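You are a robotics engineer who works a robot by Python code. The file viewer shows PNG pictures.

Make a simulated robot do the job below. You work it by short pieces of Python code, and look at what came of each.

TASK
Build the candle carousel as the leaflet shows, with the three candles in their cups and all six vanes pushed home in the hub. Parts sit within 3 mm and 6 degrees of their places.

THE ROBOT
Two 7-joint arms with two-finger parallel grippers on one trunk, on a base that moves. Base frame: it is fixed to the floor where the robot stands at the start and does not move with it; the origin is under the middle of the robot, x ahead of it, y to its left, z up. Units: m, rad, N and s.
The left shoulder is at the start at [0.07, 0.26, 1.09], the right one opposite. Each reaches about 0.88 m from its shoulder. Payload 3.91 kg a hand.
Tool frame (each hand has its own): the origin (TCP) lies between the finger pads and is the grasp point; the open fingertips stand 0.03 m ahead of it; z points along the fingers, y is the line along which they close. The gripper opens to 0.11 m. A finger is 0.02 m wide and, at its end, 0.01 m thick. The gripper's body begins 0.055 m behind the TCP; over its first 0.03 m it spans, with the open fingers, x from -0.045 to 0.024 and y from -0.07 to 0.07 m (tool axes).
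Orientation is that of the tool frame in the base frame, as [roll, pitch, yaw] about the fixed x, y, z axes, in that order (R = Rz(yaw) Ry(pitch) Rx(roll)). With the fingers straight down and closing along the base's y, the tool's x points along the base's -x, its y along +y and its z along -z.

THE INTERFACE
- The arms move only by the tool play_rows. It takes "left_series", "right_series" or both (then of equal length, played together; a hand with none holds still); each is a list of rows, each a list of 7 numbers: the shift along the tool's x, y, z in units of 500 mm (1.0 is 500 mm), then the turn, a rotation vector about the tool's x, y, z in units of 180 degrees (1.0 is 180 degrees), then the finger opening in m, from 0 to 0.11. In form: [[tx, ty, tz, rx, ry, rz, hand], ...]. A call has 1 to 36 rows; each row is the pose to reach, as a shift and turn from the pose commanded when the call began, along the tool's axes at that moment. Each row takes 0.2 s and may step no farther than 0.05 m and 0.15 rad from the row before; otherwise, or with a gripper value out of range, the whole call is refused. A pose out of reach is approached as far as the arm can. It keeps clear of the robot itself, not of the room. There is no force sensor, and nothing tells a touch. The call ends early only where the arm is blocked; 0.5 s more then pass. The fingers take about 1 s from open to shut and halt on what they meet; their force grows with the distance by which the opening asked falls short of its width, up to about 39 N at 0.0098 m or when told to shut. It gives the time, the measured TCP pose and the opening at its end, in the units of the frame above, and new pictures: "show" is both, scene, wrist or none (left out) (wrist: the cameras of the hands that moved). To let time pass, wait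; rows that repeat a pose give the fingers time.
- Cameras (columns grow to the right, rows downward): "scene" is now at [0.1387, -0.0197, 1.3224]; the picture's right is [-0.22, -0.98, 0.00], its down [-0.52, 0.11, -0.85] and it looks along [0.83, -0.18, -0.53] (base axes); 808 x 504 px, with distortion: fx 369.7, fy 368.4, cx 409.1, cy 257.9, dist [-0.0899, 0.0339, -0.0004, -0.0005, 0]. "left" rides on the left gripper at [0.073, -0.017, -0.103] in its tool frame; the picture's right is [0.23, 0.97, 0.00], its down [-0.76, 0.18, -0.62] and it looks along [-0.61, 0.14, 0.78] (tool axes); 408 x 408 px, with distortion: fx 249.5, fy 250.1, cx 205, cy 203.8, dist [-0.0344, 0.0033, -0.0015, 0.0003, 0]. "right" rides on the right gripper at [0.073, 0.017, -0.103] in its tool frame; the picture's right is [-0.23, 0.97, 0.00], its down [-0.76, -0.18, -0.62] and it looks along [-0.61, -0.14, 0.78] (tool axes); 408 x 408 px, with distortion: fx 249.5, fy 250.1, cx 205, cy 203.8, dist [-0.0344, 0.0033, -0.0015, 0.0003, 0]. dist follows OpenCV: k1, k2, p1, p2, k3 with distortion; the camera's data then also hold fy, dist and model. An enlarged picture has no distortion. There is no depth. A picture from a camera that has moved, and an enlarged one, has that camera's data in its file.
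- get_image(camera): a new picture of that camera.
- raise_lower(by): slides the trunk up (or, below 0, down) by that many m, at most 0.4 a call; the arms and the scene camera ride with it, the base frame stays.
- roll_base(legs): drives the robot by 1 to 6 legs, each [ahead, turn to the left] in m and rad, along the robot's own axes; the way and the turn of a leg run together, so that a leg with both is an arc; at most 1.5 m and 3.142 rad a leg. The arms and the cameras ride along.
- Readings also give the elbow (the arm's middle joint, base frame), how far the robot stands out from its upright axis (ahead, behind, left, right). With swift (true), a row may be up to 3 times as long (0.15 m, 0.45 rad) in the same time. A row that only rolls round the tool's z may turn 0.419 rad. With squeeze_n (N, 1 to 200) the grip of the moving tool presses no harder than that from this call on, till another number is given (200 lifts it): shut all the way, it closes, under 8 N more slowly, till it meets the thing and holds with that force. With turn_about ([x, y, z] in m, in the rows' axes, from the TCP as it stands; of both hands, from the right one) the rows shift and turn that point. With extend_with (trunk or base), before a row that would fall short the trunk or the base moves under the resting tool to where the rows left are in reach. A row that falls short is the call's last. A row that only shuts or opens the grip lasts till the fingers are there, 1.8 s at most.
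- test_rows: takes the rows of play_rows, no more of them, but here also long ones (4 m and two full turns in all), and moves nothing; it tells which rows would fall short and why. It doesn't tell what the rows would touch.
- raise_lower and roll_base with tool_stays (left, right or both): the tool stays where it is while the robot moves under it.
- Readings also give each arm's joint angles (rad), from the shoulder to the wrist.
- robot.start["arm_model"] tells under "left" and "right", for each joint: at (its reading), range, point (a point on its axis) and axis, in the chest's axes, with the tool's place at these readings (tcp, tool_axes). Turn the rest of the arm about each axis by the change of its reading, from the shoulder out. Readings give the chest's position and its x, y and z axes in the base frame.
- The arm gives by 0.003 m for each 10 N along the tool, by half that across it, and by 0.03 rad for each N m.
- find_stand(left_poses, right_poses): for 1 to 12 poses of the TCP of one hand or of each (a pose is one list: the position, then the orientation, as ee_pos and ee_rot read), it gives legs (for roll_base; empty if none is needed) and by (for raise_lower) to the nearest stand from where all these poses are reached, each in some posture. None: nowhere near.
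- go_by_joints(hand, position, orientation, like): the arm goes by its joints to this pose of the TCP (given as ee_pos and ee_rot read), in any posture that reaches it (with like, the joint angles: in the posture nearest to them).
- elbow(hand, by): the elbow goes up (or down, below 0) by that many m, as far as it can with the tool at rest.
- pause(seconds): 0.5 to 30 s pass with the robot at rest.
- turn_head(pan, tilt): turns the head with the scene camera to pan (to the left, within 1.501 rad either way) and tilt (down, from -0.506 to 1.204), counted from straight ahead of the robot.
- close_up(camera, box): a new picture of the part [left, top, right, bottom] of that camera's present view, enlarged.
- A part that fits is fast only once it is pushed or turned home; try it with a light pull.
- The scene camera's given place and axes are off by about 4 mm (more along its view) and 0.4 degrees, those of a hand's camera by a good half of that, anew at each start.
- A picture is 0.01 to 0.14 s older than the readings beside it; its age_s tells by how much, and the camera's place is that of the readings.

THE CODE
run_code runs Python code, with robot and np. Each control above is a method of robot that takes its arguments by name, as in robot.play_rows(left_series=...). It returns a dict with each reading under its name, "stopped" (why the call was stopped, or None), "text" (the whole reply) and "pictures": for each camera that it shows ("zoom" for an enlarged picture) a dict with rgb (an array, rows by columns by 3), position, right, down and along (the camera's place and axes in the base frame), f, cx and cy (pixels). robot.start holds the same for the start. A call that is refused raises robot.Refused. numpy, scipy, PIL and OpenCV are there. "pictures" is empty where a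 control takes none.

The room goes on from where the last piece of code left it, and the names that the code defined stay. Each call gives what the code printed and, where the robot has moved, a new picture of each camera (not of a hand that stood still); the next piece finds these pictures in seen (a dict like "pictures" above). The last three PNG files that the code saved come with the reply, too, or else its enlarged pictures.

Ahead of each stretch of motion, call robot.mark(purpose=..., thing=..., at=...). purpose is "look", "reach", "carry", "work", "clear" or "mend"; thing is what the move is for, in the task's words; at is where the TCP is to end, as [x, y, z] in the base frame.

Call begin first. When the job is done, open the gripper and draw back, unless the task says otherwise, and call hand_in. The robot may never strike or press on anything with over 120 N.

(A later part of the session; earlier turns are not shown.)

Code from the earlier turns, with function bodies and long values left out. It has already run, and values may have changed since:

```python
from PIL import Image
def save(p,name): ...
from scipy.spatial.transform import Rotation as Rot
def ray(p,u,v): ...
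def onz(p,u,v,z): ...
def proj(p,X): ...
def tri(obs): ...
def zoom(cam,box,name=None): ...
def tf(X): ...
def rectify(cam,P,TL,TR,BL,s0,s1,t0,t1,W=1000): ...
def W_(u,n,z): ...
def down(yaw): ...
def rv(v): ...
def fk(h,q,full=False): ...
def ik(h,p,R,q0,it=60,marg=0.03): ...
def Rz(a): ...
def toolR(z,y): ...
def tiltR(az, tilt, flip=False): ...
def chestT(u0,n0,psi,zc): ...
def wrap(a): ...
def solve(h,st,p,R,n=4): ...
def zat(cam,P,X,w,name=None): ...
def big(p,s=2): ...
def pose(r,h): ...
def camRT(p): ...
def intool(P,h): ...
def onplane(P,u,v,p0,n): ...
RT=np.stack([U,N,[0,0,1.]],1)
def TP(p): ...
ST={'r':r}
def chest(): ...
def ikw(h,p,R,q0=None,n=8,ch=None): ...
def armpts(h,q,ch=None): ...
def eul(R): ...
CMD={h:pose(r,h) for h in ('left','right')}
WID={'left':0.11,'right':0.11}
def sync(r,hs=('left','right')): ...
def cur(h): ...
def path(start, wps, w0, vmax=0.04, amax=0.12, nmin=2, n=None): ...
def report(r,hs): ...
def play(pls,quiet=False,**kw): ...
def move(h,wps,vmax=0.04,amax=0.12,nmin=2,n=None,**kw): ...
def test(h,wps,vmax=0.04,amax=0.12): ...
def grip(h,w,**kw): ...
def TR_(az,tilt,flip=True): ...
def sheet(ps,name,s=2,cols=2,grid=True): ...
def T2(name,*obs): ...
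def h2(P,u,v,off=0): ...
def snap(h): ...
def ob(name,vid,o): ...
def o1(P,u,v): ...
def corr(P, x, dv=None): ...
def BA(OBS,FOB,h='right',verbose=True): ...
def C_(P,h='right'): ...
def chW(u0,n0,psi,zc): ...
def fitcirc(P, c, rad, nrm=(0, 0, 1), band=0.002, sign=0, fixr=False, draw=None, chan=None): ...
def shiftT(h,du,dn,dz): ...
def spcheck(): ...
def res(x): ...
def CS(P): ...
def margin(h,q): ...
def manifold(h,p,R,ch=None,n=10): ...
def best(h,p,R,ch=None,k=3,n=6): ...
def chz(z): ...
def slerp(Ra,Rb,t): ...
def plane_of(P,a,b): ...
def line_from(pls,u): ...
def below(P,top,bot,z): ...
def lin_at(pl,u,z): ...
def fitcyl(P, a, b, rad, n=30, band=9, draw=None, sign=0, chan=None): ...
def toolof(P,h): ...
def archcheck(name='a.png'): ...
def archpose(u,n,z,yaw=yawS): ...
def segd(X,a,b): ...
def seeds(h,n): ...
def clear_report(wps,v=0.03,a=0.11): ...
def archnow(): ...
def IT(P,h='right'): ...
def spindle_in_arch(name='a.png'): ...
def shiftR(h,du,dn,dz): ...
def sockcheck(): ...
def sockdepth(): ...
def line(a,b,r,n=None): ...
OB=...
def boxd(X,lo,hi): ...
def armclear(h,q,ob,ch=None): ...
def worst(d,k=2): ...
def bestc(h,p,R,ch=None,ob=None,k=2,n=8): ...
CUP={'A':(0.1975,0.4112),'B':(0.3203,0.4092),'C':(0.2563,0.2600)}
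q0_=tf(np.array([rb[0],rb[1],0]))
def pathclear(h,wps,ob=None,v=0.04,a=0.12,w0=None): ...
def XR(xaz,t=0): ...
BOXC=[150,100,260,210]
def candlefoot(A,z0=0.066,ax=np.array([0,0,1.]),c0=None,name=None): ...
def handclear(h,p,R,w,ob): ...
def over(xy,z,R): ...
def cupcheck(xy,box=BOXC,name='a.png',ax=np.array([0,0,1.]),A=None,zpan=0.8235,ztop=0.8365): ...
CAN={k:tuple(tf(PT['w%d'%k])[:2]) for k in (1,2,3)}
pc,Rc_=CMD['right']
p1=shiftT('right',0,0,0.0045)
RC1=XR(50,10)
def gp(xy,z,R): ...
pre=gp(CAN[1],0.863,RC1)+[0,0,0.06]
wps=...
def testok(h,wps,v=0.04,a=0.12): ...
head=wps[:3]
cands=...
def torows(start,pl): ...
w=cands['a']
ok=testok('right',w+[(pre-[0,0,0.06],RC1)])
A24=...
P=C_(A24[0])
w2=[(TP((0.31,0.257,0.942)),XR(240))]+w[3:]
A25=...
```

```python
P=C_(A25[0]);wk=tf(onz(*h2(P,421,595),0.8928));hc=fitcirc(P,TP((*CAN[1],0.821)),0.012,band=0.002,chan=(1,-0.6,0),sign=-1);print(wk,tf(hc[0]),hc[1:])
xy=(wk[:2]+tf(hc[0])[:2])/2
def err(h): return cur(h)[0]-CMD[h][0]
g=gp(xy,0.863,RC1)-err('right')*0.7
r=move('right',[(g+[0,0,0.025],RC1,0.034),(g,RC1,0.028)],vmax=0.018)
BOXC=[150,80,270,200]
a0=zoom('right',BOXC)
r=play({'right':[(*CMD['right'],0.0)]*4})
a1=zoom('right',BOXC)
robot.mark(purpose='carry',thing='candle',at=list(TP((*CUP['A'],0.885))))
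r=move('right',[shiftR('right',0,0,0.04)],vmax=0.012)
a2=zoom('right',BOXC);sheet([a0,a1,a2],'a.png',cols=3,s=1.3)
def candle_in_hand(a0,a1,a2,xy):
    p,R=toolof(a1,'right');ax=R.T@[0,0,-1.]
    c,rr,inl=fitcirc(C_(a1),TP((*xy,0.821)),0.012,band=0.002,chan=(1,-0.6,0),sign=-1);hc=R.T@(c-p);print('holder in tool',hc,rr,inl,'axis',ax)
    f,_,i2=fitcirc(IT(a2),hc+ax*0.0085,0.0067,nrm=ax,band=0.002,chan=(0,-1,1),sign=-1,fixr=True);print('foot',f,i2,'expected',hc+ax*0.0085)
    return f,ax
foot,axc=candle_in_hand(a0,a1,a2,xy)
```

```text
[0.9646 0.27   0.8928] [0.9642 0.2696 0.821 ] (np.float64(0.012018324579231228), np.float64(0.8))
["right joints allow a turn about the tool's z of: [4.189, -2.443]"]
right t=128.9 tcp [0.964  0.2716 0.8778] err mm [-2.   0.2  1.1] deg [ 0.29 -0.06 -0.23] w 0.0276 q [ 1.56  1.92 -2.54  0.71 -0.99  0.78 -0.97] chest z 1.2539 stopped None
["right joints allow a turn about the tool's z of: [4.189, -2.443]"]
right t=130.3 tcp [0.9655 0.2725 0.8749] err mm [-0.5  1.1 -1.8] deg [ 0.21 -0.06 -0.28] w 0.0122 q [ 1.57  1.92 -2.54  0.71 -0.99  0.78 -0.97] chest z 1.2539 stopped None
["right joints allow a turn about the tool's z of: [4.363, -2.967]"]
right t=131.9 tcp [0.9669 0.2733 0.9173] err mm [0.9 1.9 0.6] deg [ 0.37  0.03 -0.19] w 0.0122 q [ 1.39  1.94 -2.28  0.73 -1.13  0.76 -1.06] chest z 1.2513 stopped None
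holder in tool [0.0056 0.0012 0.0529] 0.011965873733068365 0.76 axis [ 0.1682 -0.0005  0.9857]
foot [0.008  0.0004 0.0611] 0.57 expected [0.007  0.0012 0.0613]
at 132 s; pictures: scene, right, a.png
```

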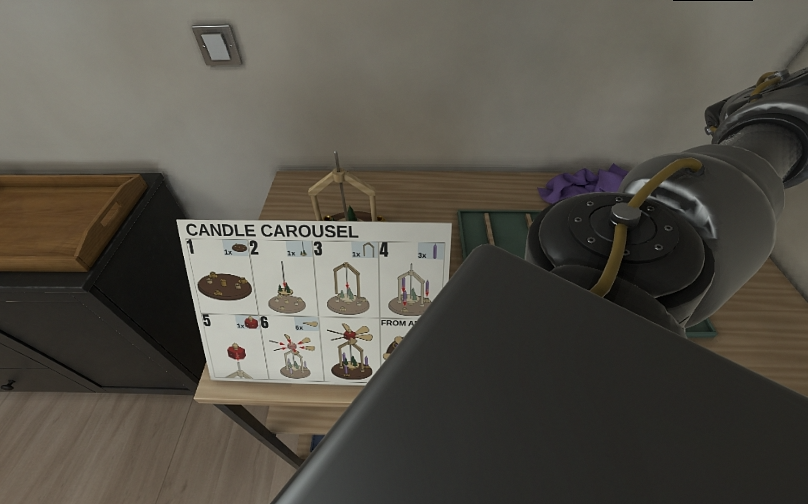

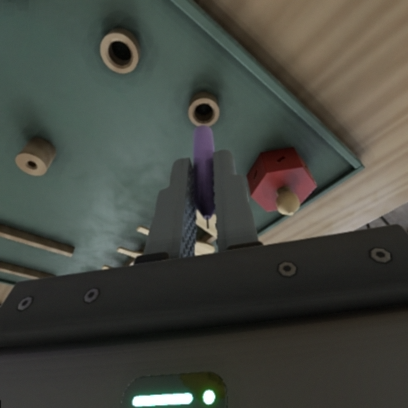

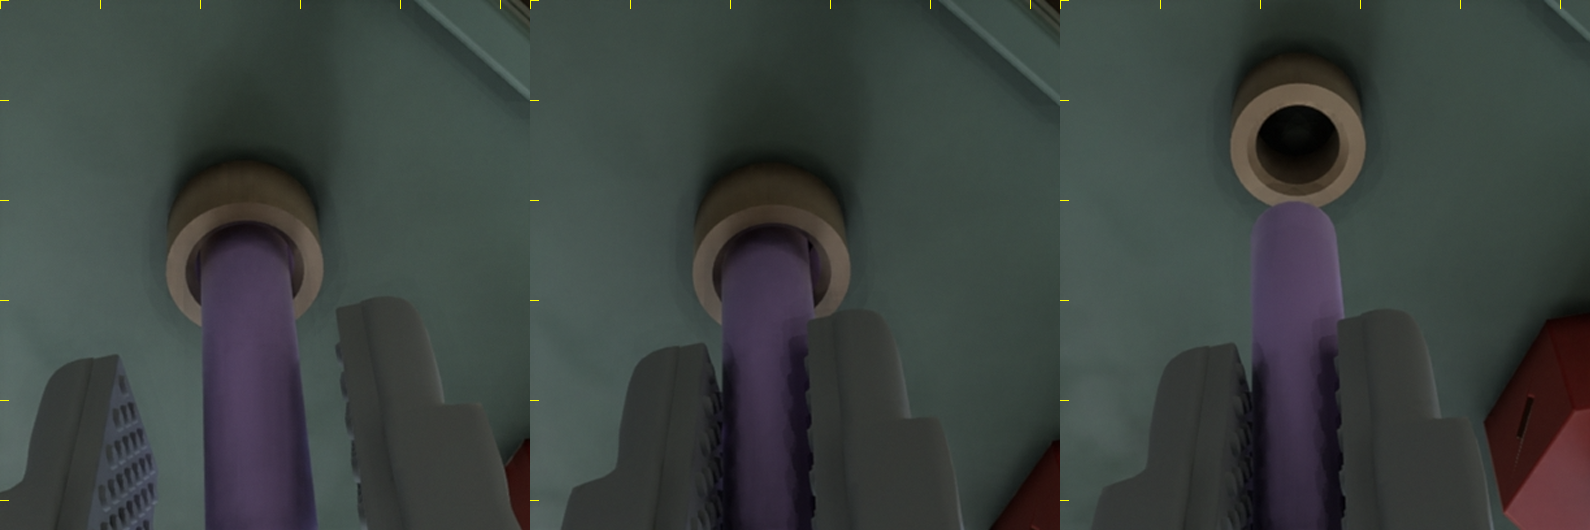

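```python
H25=zoom('right',[235,130,330,225]);Image.fromarray(big(H25)).save('a.png')
foot=np.array([0.0073,0.0003,0.0627]);axc=np.array([0.168,0,0.9858])
def candR(xaz):
    R=XR(xaz,10);v=R@axc;k=np.cross(v,[0,0,-1.]);return rv(k)@R
CUP['A']=(0.1965,0.4102);CUP['B']=(0.3197,0.4085)
for xa in (90,100,110,120):
    R=candR(xa);print(xa,[worst(handclear('right',over(CUP['A'],z,R),R,0.03,OB),2) for z in (0.822,0.85,0.875)])
R=candR(105)
for psi in (70,75):
    ch=chW(q0_[0],q0_[1],psi,1.25)
    for z in (0.822,0.875): print(psi,z);bestc('right',over(CUP['A'],z,R),R,ch,k=2)
```

```text
90 ['trees/fing 21 arch/body 24', 'trees/fing 21 arch/body 21', 'trees/fing 21 arch/body 23']
100 ['arch/body 23 trees/fing 26', 'arch/body 21 trees/fing 25', 'trees/fing 26 arch/body 26']
110 ['arch/body 20 trees/fing 31', 'arch/body 18 trees/fing 30', 'arch/body 28 trees/fing 31']
120 ['arch/body 18 trees/fing 34', 'arch/body 15 trees/fing 34', 'arch/body 26 trees/fing 34']
70 0.822
    m=0.30 [ 1.61  1.02 -2.21  0.96 -1.17  0.49 -0.63] spindle/fore 56
70 0.875
    m=0.20 [ 1.78  1.04 -2.28  1.02 -1.27  0.49 -0.63] spindle/fore 99
    m=0.08 [-1.07  2.35 -0.13  1.27 -0.28  0.8   0.02] spindle/fore 82
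75 0.822
    m=0.31 [ 1.66  1.17 -2.26  1.05 -1.15  0.46 -0.61] spindle/fore 59
75 0.875
    m=0.20 [ 1.87  1.19 -2.34  1.11 -1.27  0.45 -0.63] spindle/fore 101
    m=0.19 [-0.96  2.21 -0.16  1.32 -0.41  0.75 -0.09] spindle/fore 87
at 132 s; pictures: a.png
```

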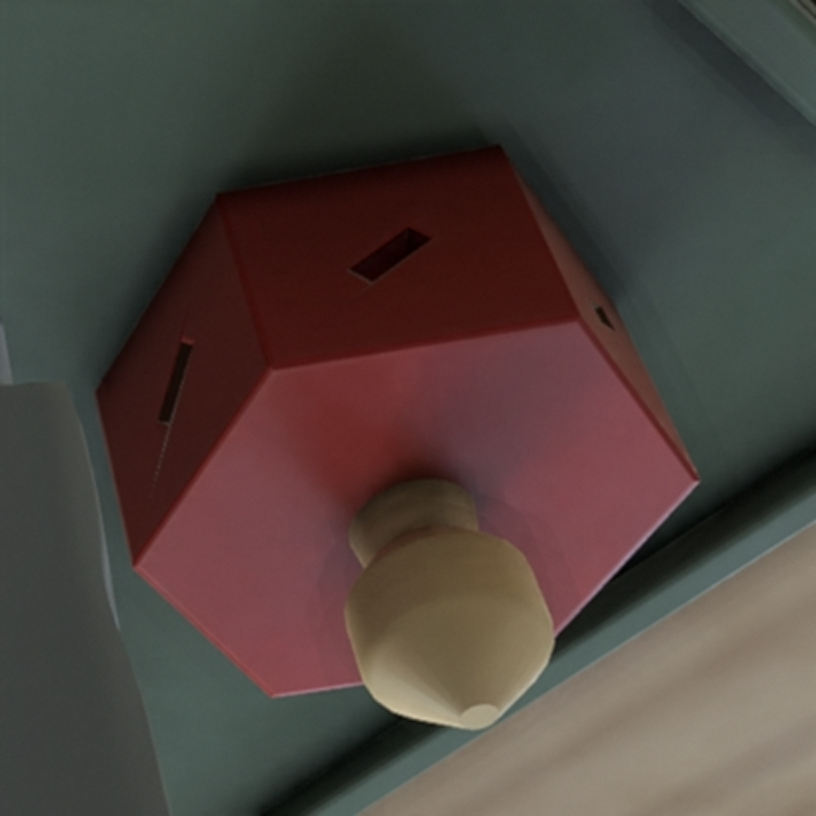

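```python
r=robot.roll_base(legs=[[0,np.radians(19)]]);sync(r);report(r,['right']);print(r['robot x, y, heading'],r['text'].split('\n')[-1])
RA=candR(102)
wps=[(over((0.55,0.44),0.875,candR(75)),candR(75)),(over((0.33,0.462),0.868,RA),RA),(over((0.235,0.44),0.858,RA),RA),(over(CUP['A'],0.85,RA),RA)]
pathclear('right',wps);print(testok('right',wps+[(over(CUP['A'],0.816,RA),RA),(over(CUP['A'],0.88,RA),RA)]))
```

```text
right t=133.8 tcp [0.7318 0.4194 0.9176] err mm [0. 0. 0.] deg [0. 0. 0.] w 0.0122 q [ 1.39  1.94 -2.28  0.74 -1.13  0.75 -1.06] chest z 1.2523 stopped None
[0.6744, -0.6523, 2.224] head pan, tilt: [-0.949, 0.878]
clear: [('arch/body', 20, 29), ('trees/fing', 28, 29), ('spindle/body', 46, 28), ('trees/body', 118, 17), ('candC/fing', 141, 29)] of 30
  short at [0.1955 0.4134 0.8835] 19 (row 17: joint 1 at its end (1 is at the shoulder); short by 0.004 m and 0.0 rad; another posture of the arm r
False
at 134 s; pictures: scene, right, left
```

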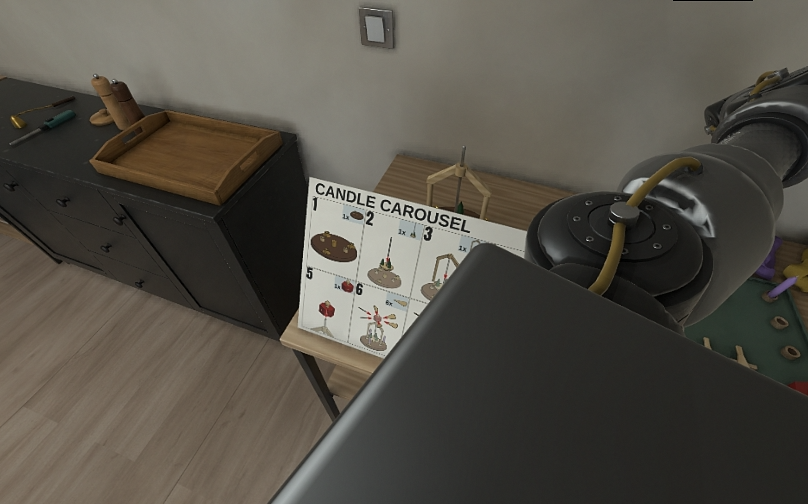

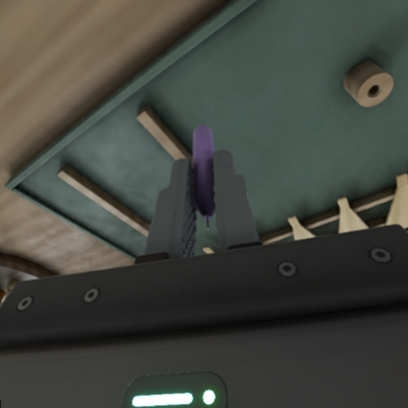

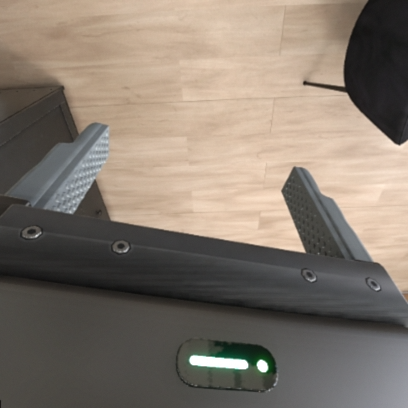

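```python
def tailA(RA): return [(over((0.33,0.462),0.864,RA),RA),(over((0.235,0.44),0.856,RA),RA),(over(CUP['A'],0.85,RA),RA)]
for nm,first in {'low':[(over((0.60,0.47),0.855,candR(80)),candR(80))],'far':[(over((0.62,0.49),0.865,candR(80)),candR(80)),(over((0.48,0.50),0.85,candR(95)),candR(95))],'near':[(over((0.55,0.40),0.85,candR(80)),candR(80))]}.items():
    for xa in (95,110):
        R=candR(xa);print(nm,xa,testok('right',first+tailA(R)+[(over(CUP['A'],0.814,R),R)],v=0.025))
```

```text
low 95 True
low 110 True
far 95 True
far 110 True
near 95 True
near 110 True
at 134 s; pictures: scene
```

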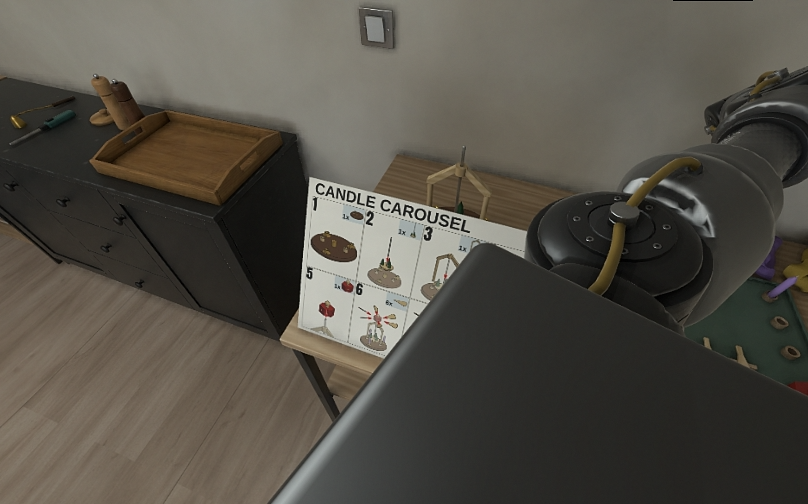

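```python
w=[(over((0.60,0.46),0.857,candR(80)),candR(80))]+tailA(RA)
r=move('right',w[:2],vmax=0.03)
q=np.array(r['right_joint angles']);print(armpts('right',q))
for p,R in w[2:]+[(over(CUP['A'],0.82,RA),RA)]:
    q=ikw('right',p,R,q0=q)[0];cl=min(armclear('right',q,OB).values());print(np.round(q,2),worst(armclear('right',q,OB),2))
if cl>0.03 and testok('right',w[2:]+[(over(CUP['A'],0.814,RA),RA)],v=0.02):
    e=err('right');r=move('right',[(p-e*0.7,R) for p,R in w[2:]],vmax=0.025)
    d,A26=cupcheck(CUP['A'],box=BOXC,ax=axc,zpan=0.8225,ztop=0.8355);print(worst(armclear('right',np.array(r['right_joint angles']),OB),2))
```

```text
["right joints allow a turn about the tool's z of: [4.014, -2.094]"]
right t=137.4 tcp [0.3321 0.4662 0.9264] err mm [ 3.1  1.  -0.6] deg [-0.05 -0.1  -0.16] w 0.0122 q [ 1.51  1.39 -1.81  0.87 -1.48  0.27 -1.02] chest z 1.2523 stopped None
[[ 0.426  -0.0724  1.2523]
 [ 0.4371  0.3069  1.239 ]
 [ 0.3056  0.4944  1.1904]
 [ 0.3236  0.4961  1.1151]
 [ 0.3307  0.4648  0.9278]]
[ 1.52  1.2  -1.85  0.84 -1.44  0.32 -0.86] spindle/fore 86 leaflet/upper 101
[ 1.5   1.18 -1.8   0.96 -1.42  0.27 -0.71] spindle/fore 76 leaflet/upper 99
[ 1.42  1.15 -1.81  0.93 -1.34  0.3  -0.71] spindle/fore 52 leaflet/upper 90
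["right joints allow a turn about the tool's z of: [3.665, -2.443]"]
right t=139.4 tcp [0.1939 0.4127 0.9133] err mm [ 0.5 -0.  -0.2] deg [-0.05 -0.1  -0.16] w 0.0122 q [ 1.61  1.17 -2.    1.01 -1.34  0.36 -0.65] chest z 1.2498 stopped None
pan [0.1957 0.4117 0.8225] 0.01792 0.84 rim [0.1957 0.4115 0.8355] 0.01056 0.6 foot [0.0075 0.0001 0.0627] 0.53 
 rim-foot mm [  1.    1.2 -13.3] pan-foot [  0.9   1.4 -26.3]
spindle/fore 78 leaflet/upper 105
at 139 s; pictures: scene, right, a.png
```

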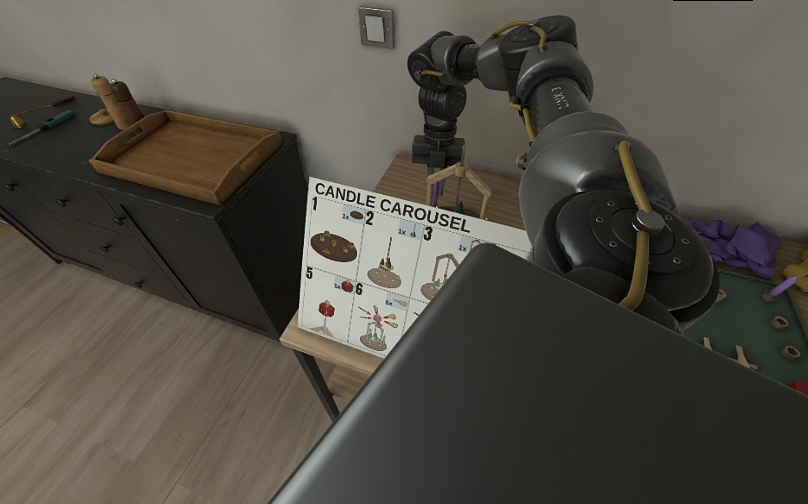

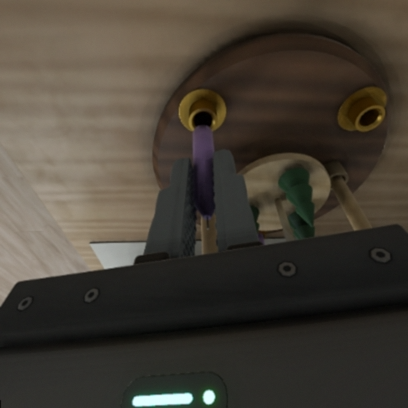

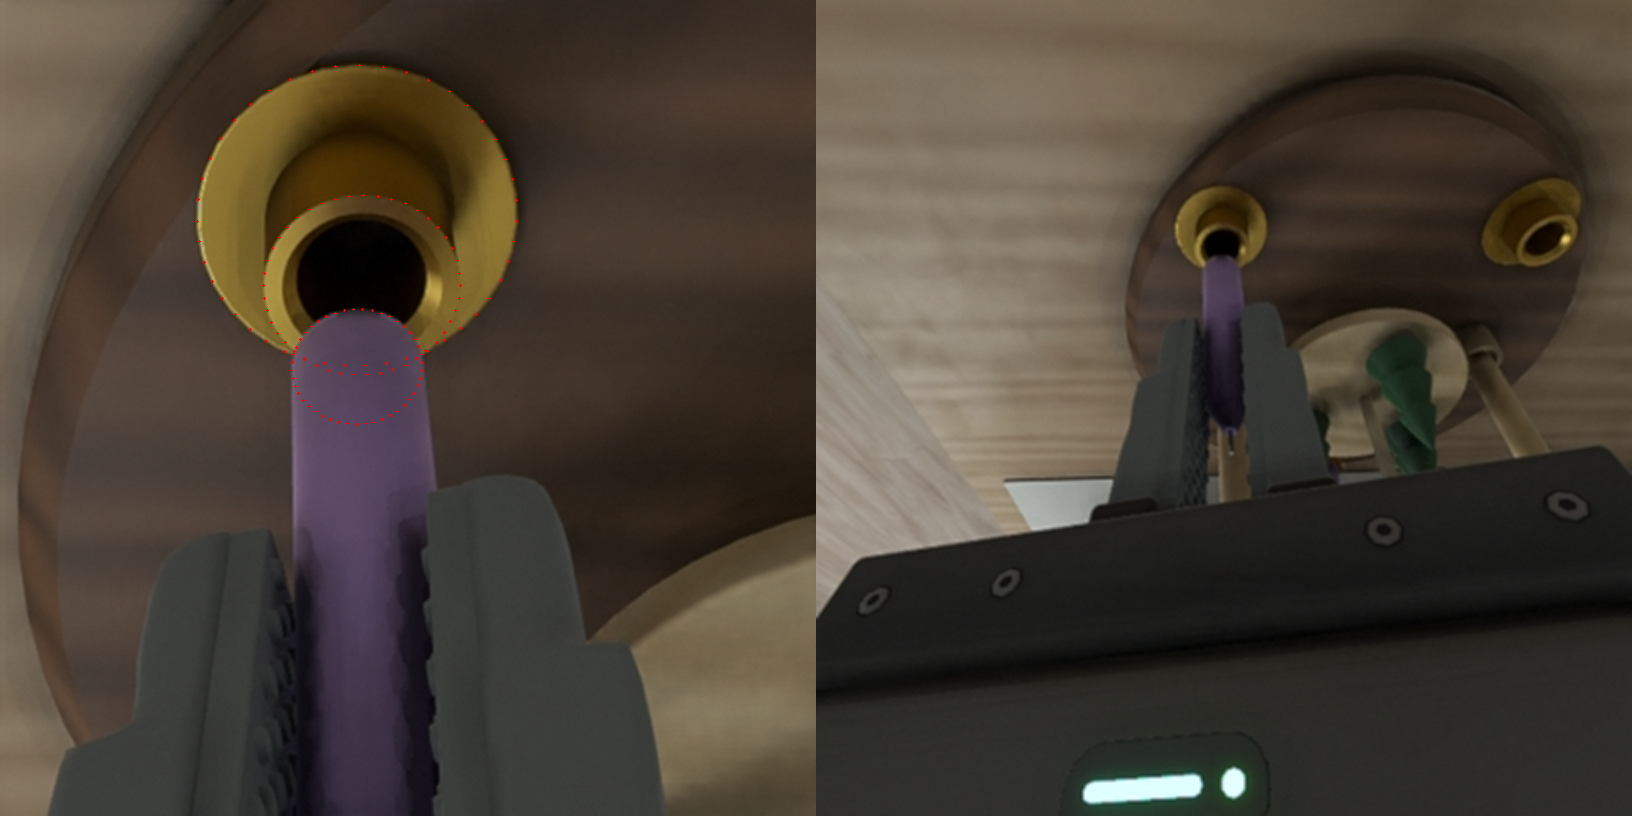

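```python
r=move('right',[shiftR('right',0.001,0.0009,-0.009)],n=3)
d,A=cupcheck(CUP['A'],box=BOXC,ax=axc,zpan=0.8225,ztop=0.8355)
if np.hypot(d[0],d[1])<0.0012:
    robot.mark(purpose='work',thing='candle',at=list(shiftT('right',0,0,d[2]-0.013)))
    r=move('right',[shiftR('right',d[0]*0.7,d[1]*0.7,d[2]-0.013-0.0035)],n=7)
    d,A=cupcheck(CUP['A'],box=BOXC,ax=axc,zpan=0.8225,ztop=0.8355,name='b.png')
```

```text
["right joints allow a turn about the tool's z of: [3.665, -2.443]"]
right t=140.3 tcp [0.1967 0.4125 0.9019] err mm [ 2.4 -1.1 -2.6] deg [-0.05 -0.1  -0.16] w 0.0122 q [ 1.58  1.16 -2.    1.   -1.32  0.37 -0.65] chest z 1.2498 stopped None
pan [0.1961 0.4125 0.8225] 0.01776 0.84 rim [0.1961 0.4123 0.8355] 0.01045 0.6 foot [0.0074 0.0001 0.0627] 0.37 
 rim-foot mm [-0.6  1.7 -2.9] pan-foot [ -0.6   1.8 -15.9]
at 140 s; pictures: scene, right, a.png
```

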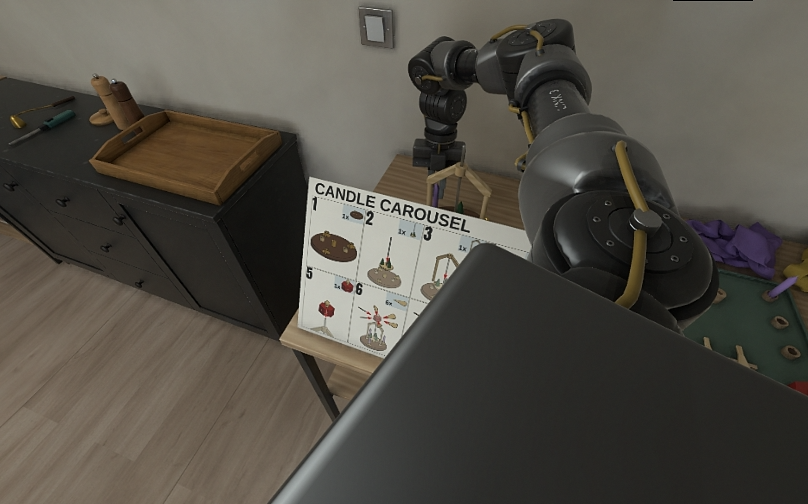

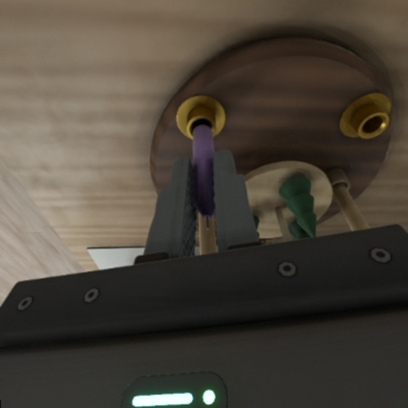

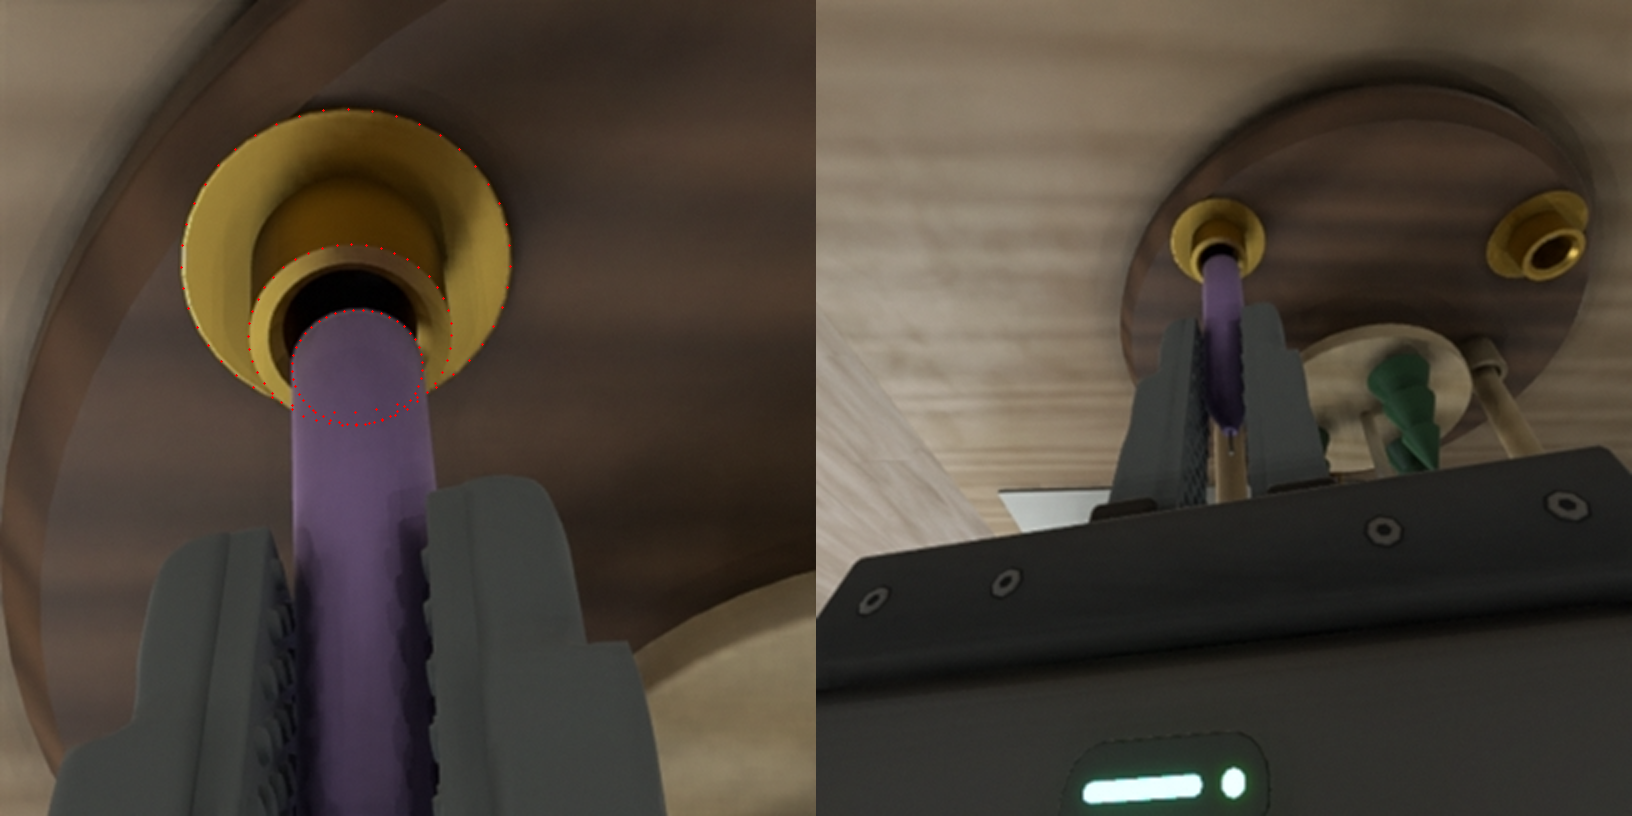

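```python
def cupcheck(xy,box=None,name='a.png',A=None,zpan=0.8225):
    A=A or zoom('right',box or BOXC);P=IT(A);p,R=toolof(A,'right');im=big(P).copy();up=R.T@[0,0,1.];o=np.array(P['position'])
    c0,r0,i0=fitcirc(P,R.T@(TP((*xy,zpan))-p),0.018,nrm=up,band=0.004,chan=(0.6,1,-1.2),sign=-1)
    c0,r0,i0=fitcirc(P,c0,r0,nrm=up,band=0.0015,chan=(0.6,1,-1.2),sign=-1,draw=im);c0=o+(c0-o)*0.01795/r0
    c,rr,inl=fitcirc(P,c0+up*0.013,0.0105,nrm=up,band=0.0009,sign=-1,draw=im)
    f,_,i2=fitcirc(P,foot,0.0067,nrm=axc,band=0.0015,chan=(0,-1,1),sign=-1,fixr=True,draw=im)
    d=RT.T@R@(c0+up*0.013-foot);print('pan',tf(p+R@c0),round(r0,5),i0,'rim r',round(rr,5),inl,'foot shift',np.round((f-foot)*1e3,1),i2,'rim-foot mm',np.round(d*1e3,1))
    Image.fromarray(np.hstack([im,big(zoom('right',[0,0,408,408]))])).save(name);return d,A
d,A=cupcheck(CUP['A'],A=A)
if np.hypot(d[0],d[1])<0.0012:
    robot.mark(purpose='work',thing='candle',at=list(shiftT('right',0,0,d[2]-0.013)))
    r=move('right',[shiftR('right',d[0]*0.7,d[1]*0.7,d[2]-0.013-0.0035)],n=7)
    d,A=cupcheck(CUP['A'])
```

```text
pan [0.1961 0.4115 0.8208] 0.01776 0.84 rim r 0.01057 0.6 foot shift [ 0.1 -0.2 -0. ] 0.37 rim-foot mm [-0.8  0.9 -4.7]
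["right joints allow a turn about the tool's z of: [3.665, -2.443]"]
right t=142.0 tcp [0.1953 0.4142 0.8876] err mm [1.5 0.  4.3] deg [ 0.04  0.04 -0.3 ] w 0.0122 q [ 1.52  1.14 -2.    0.96 -1.27  0.38 -0.65] chest z 1.2511 stopped None
pan [0.1946 0.4115 0.8222] 0.01791 0.83 rim r 0.01056 0.54 foot shift [-1.4 -0.3  0.2] 0.16 rim-foot mm [-0.4  0.  12.4]
at 142 s; pictures: scene, right, a.png
```

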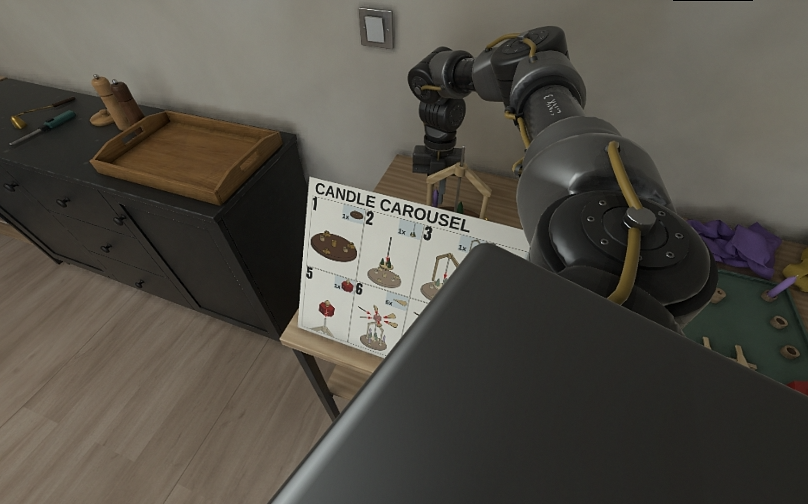

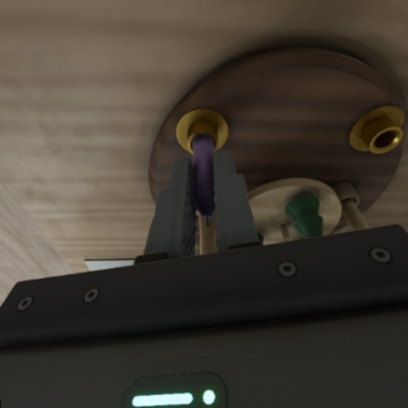

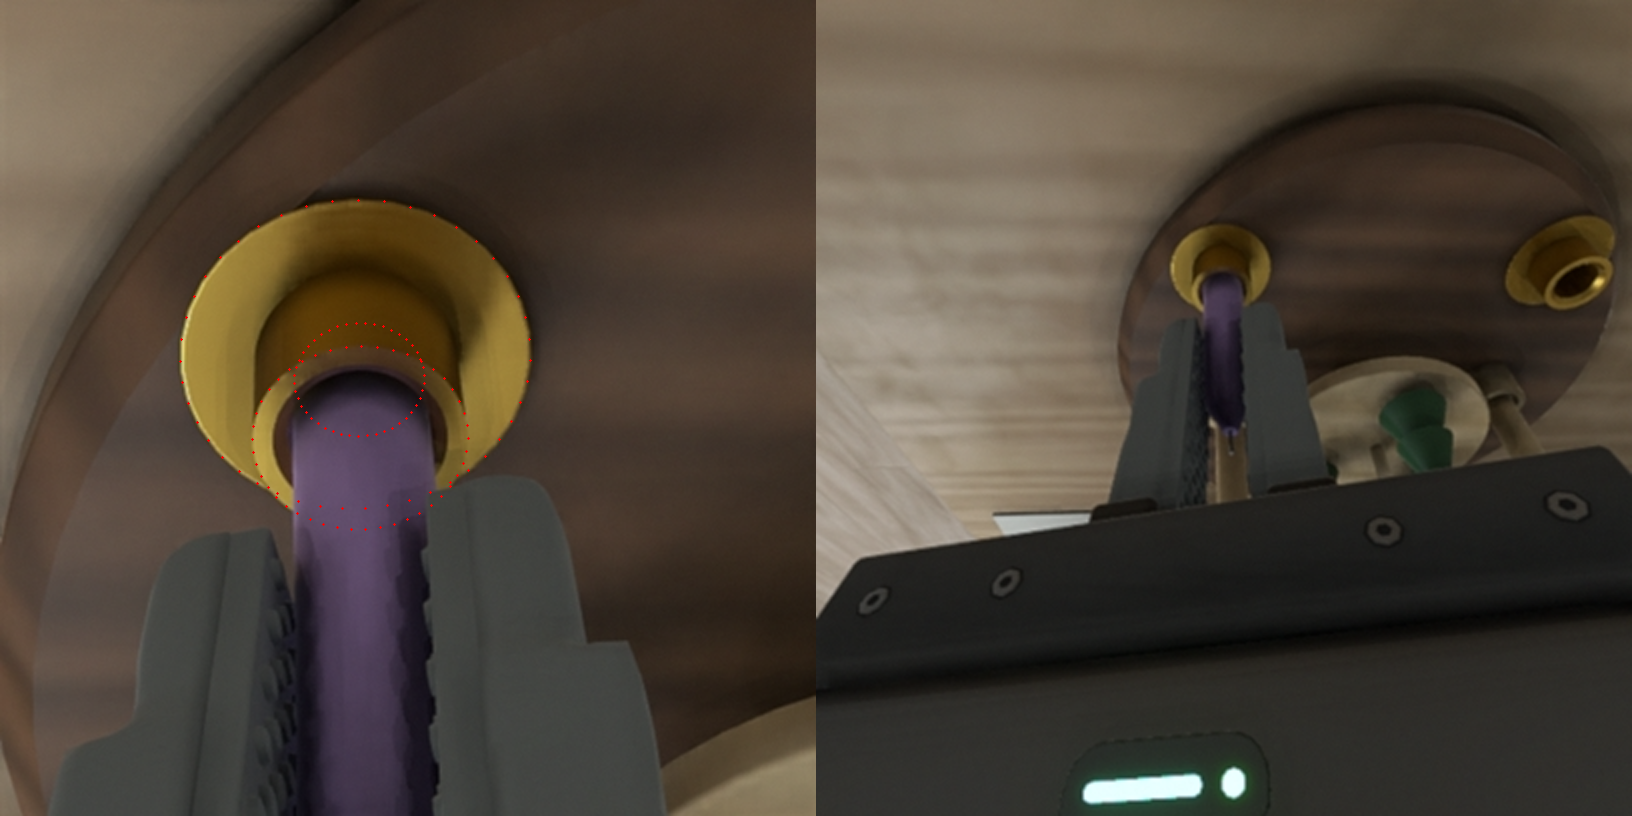

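```python
def cand_ob(xy): return np.vstack([line((*xy,0.83),(*xy,0.885),0.007),line((*xy,0.89),(*xy,0.903),0.002)])
OB['candA']=cand_ob((0.1955,0.4112))
pc,Rc_=CMD['right'];p1=shiftT('right',0,0,0.004)
w=[(p1+RT@[0,0.004,0.03],Rc_,0.034),(p1+RT@[0.003,0.012,0.06],Rc_),(TP((0.30,0.455,0.96)),XR(75,8)),(TP((0.47,0.44,0.96)),XR(10,8),0.04)]
pathclear('right',w,w0=0.034)
if testok('right',w,v=0.03):
    robot.mark(purpose='clear',thing='candle',at=list(w[1][0]))
    r=play({'right':[(p1,Rc_,0.034)]*3+path((p1,Rc_),w[:2],0.034,0.025)})
    A27=[zoom('right',[150,60,270,180]),zoom('right',[0,0,408,408])];sheet(A27,'a.png')
```

```text
clear: [('candA/fing', 9, 0), ('arch/body', 23, 1), ('trees/fing', 28, 0), ('spindle/body', 48, 0), ('candC/body', 138, 0)] of 33
  short at [0.3544 0.4597 0.96  ] 18 (row 10: joint 3, 5 at its end (1 is at the shoulder); short by 0.013 m and 0.07 rad; another posture of the a
at 142 s; pictures: scene
```

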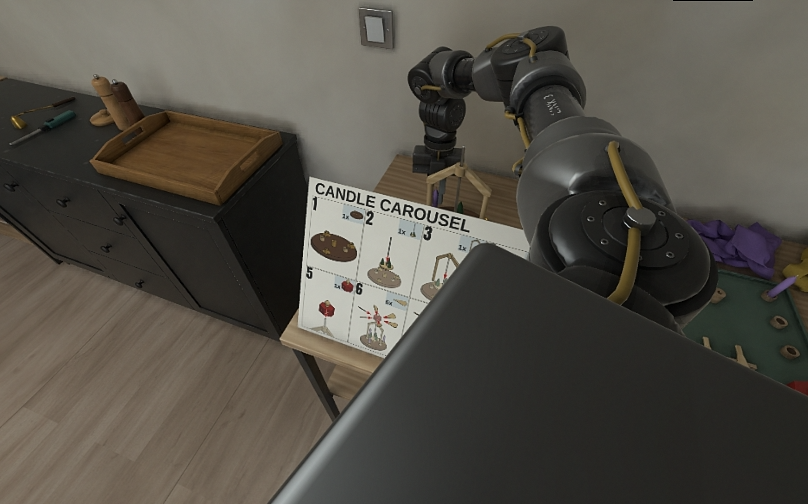

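```python
w=[(p1+RT@[0,0.004,0.028],Rc_,0.034),(p1+RT@[0.002,0.025,0.052],XR(100,8)),(p1+RT@[0.008,0.05,0.055],XR(95,4))]
pathclear('right',w,w0=0.034)
rb=ST['r']['robot x, y, heading'];cb=np.array([rb[0],rb[1],0])
print([worst(handclear('right',cb+Rz(-np.radians(a))@(w[-1][0]-cb),Rz(-np.radians(a))@w[-1][1],0.034,OB),1) for a in (0,3,6,9,12,25)],tf(cb+Rz(-np.radians(25))@(w[-1][0]-cb)))
if testok('right',w,v=0.02):
    robot.mark(purpose='clear',thing='candle',at=list(w[-1][0]))
    r=play({'right':[(p1,Rc_,0.034)]*3+path((p1,Rc_),w,0.034,0.025)})
    R27=snap('right');A27=[zat('right',R27,TP((*CUP['A'],0.86)),110),zoom('right',[0,0,408,408])];sheet(A27,'a.png')
    print(worst(armclear('right',np.array(r['right_joint angles']),OB),2))
```

```text
clear: [('candA/fing', 9, 0), ('arch/body', 22, 1), ('trees/fing', 27, 0), ('spindle/body', 48, 0), ('candC/body', 138, 0)] of 8
['candA/fing 39', 'candA/fing 50', 'candA/fing 81', 'arch/body 93', 'arch/body 105', 'arch/body 212'] [0.5627 0.4809 0.9423]
["right joints allow a turn about the tool's z of: [3.665, -2.443]"]
right t=144.2 tcp [0.2025 0.4653 0.9413] err mm [ 0.7  1.1 -1. ] deg [-0.   -0.09 -0.11] w 0.0342 q [ 1.7   1.15 -2.1   0.85 -1.33  0.36 -0.66] chest z 1.2486 stopped None
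spindle/fore 104 leaflet/upper 113
at 144 s; pictures: scene, right, a.png
```

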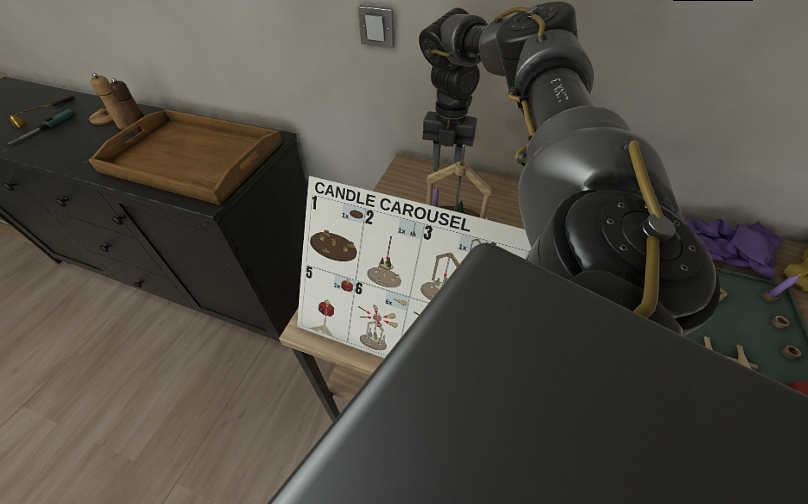

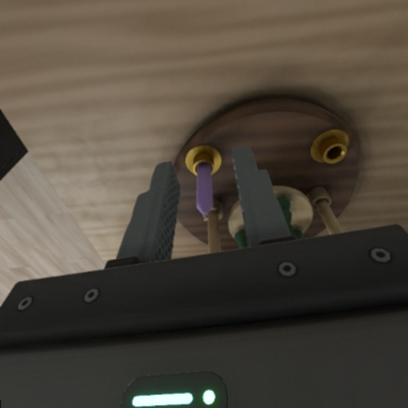

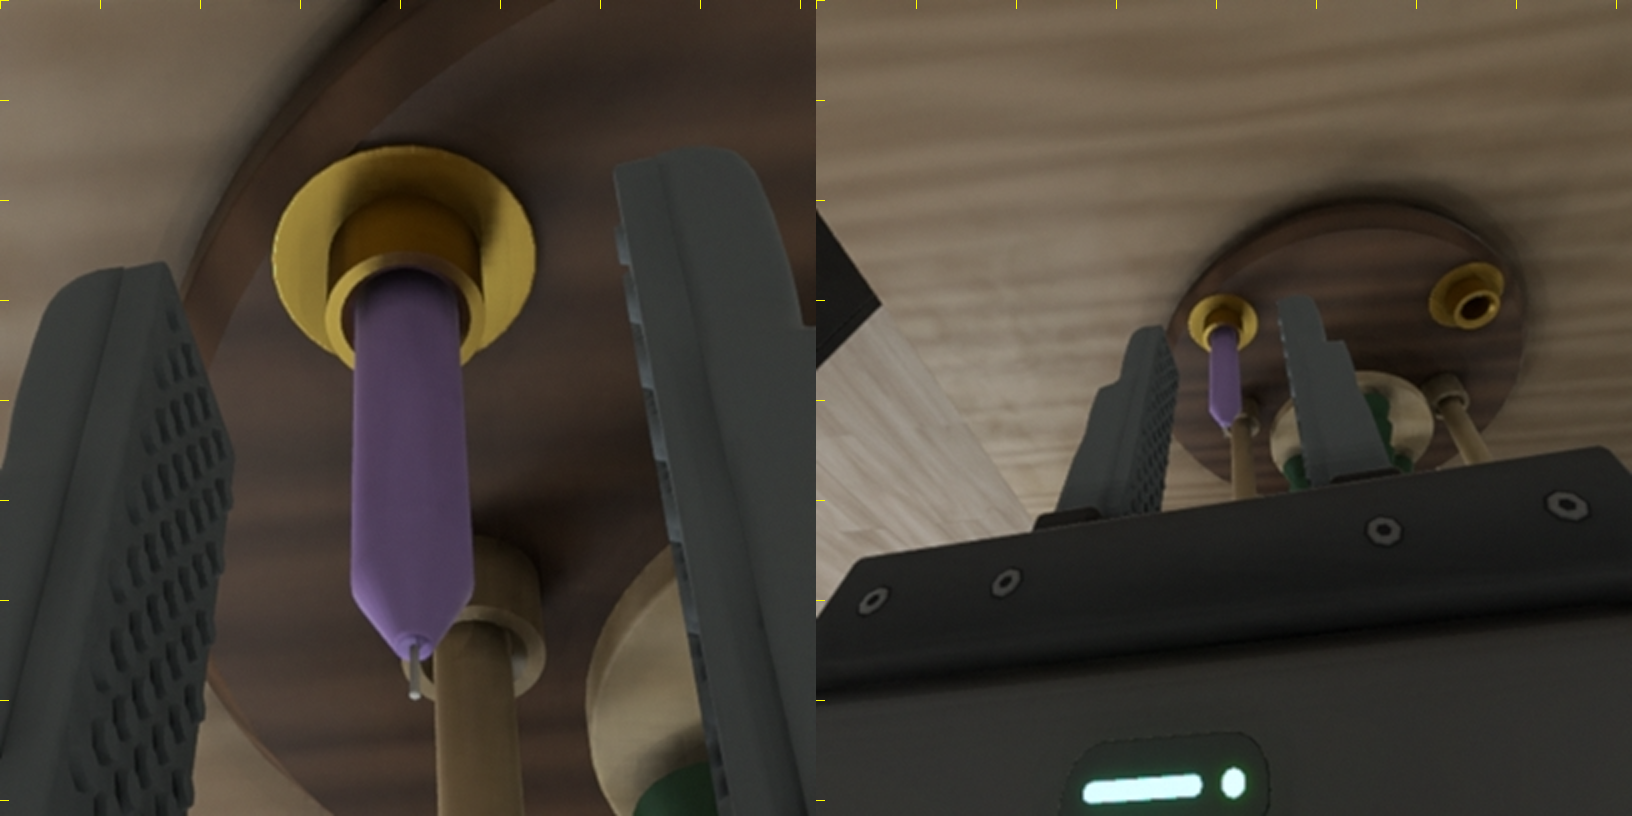

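```python
P=C_(A27[0]);print('wick',tf(onz(*h2(P,415,695),0.9025)),'rim',[(tf(x[0]),x[1:]) for x in [fitcirc(P,TP((0.1955,0.4112,0.8355)),0.0105,band=0.0015,sign=-1)]])
RC3=XR(262,20);g3=gp(CAN[3],0.863,RC3);pre=g3+[0,0,0.06]
robot.mark(purpose='reach',thing='candle',at=list(g3))
r=robot.roll_base(legs=[[0,-np.radians(22)]]);sync(r);report(r,['right']);print(r['robot x, y, heading'],np.degrees(r['robot x, y, heading'][2]-0.9397))
w=[(TP((0.66,0.45,0.95)),XR(15,6),0.04),(TP((0.83,0.42,0.955)),XR(310,13)),(pre,RC3,0.04)]
print(testok('right',w+[(g3,RC3)]))
```

```text
wick [0.1956 0.4096 0.9025] rim [(array([0.1957, 0.4105, 0.8355]), (np.float64(0.010531095696836206), np.float64(0.48)))]
right t=146.2 tcp [0.527  0.4867 0.9406] err mm [0. 0. 0.] deg [0. 0. 0.] w 0.0342 q [ 1.7   1.15 -2.1   0.86 -1.33  0.36 -0.66] chest z 1.249 stopped None
[0.6692, -0.6555, 1.83] 51.010432500497195
True
at 146 s; pictures: scene, right, left
```

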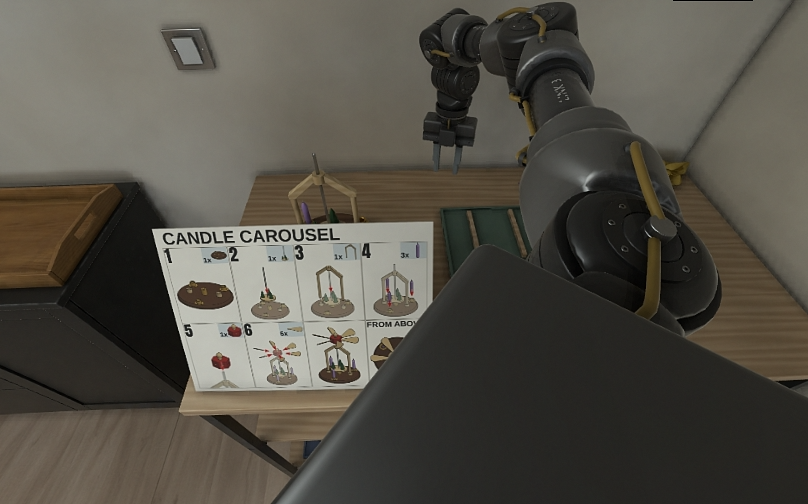

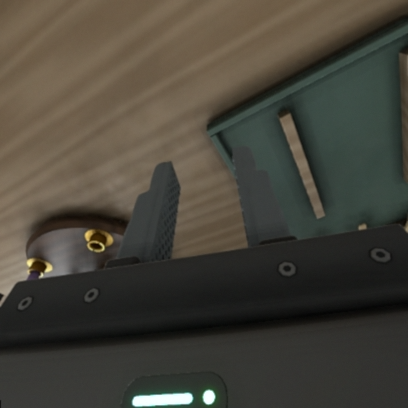

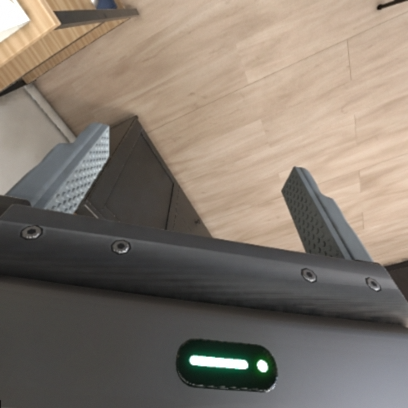

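```python
r=move('right',w,vmax=0.04,amax=0.13)
R28=snap('right');A28=[zat('right',R28,TP((*CAN[3],0.86)),130),zoom('right',[0,0,408,408])];sheet(A28,'a.png')
P=C_(A28[0]);hc=fitcirc(P,TP((*CAN[3],0.821)),0.012,band=0.003,chan=(1,-0.6,0),sign=-1);print(tf(hc[0]),hc[1:],proj(P,TP((*CAN[3],0.8925)))*2)
```

```text
["right joints allow a turn about the tool's z of: [2.618, -6.109]"]
right t=152.5 tcp [0.9635 0.4019 0.9347] err mm [-0.7 -1.7  0.4] deg [-0.24  0.    0.08] w 0.0404 q [ 1.77  2.01 -1.85  0.82 -1.1   0.05  1.44] chest z 1.2518 stopped None
[0.9659 0.4052 0.821 ] (np.float64(0.0120666039460208), np.float64(0.51)) [[437.1165 649.956 ]]
at 153 s; pictures: scene, right, a.png
```

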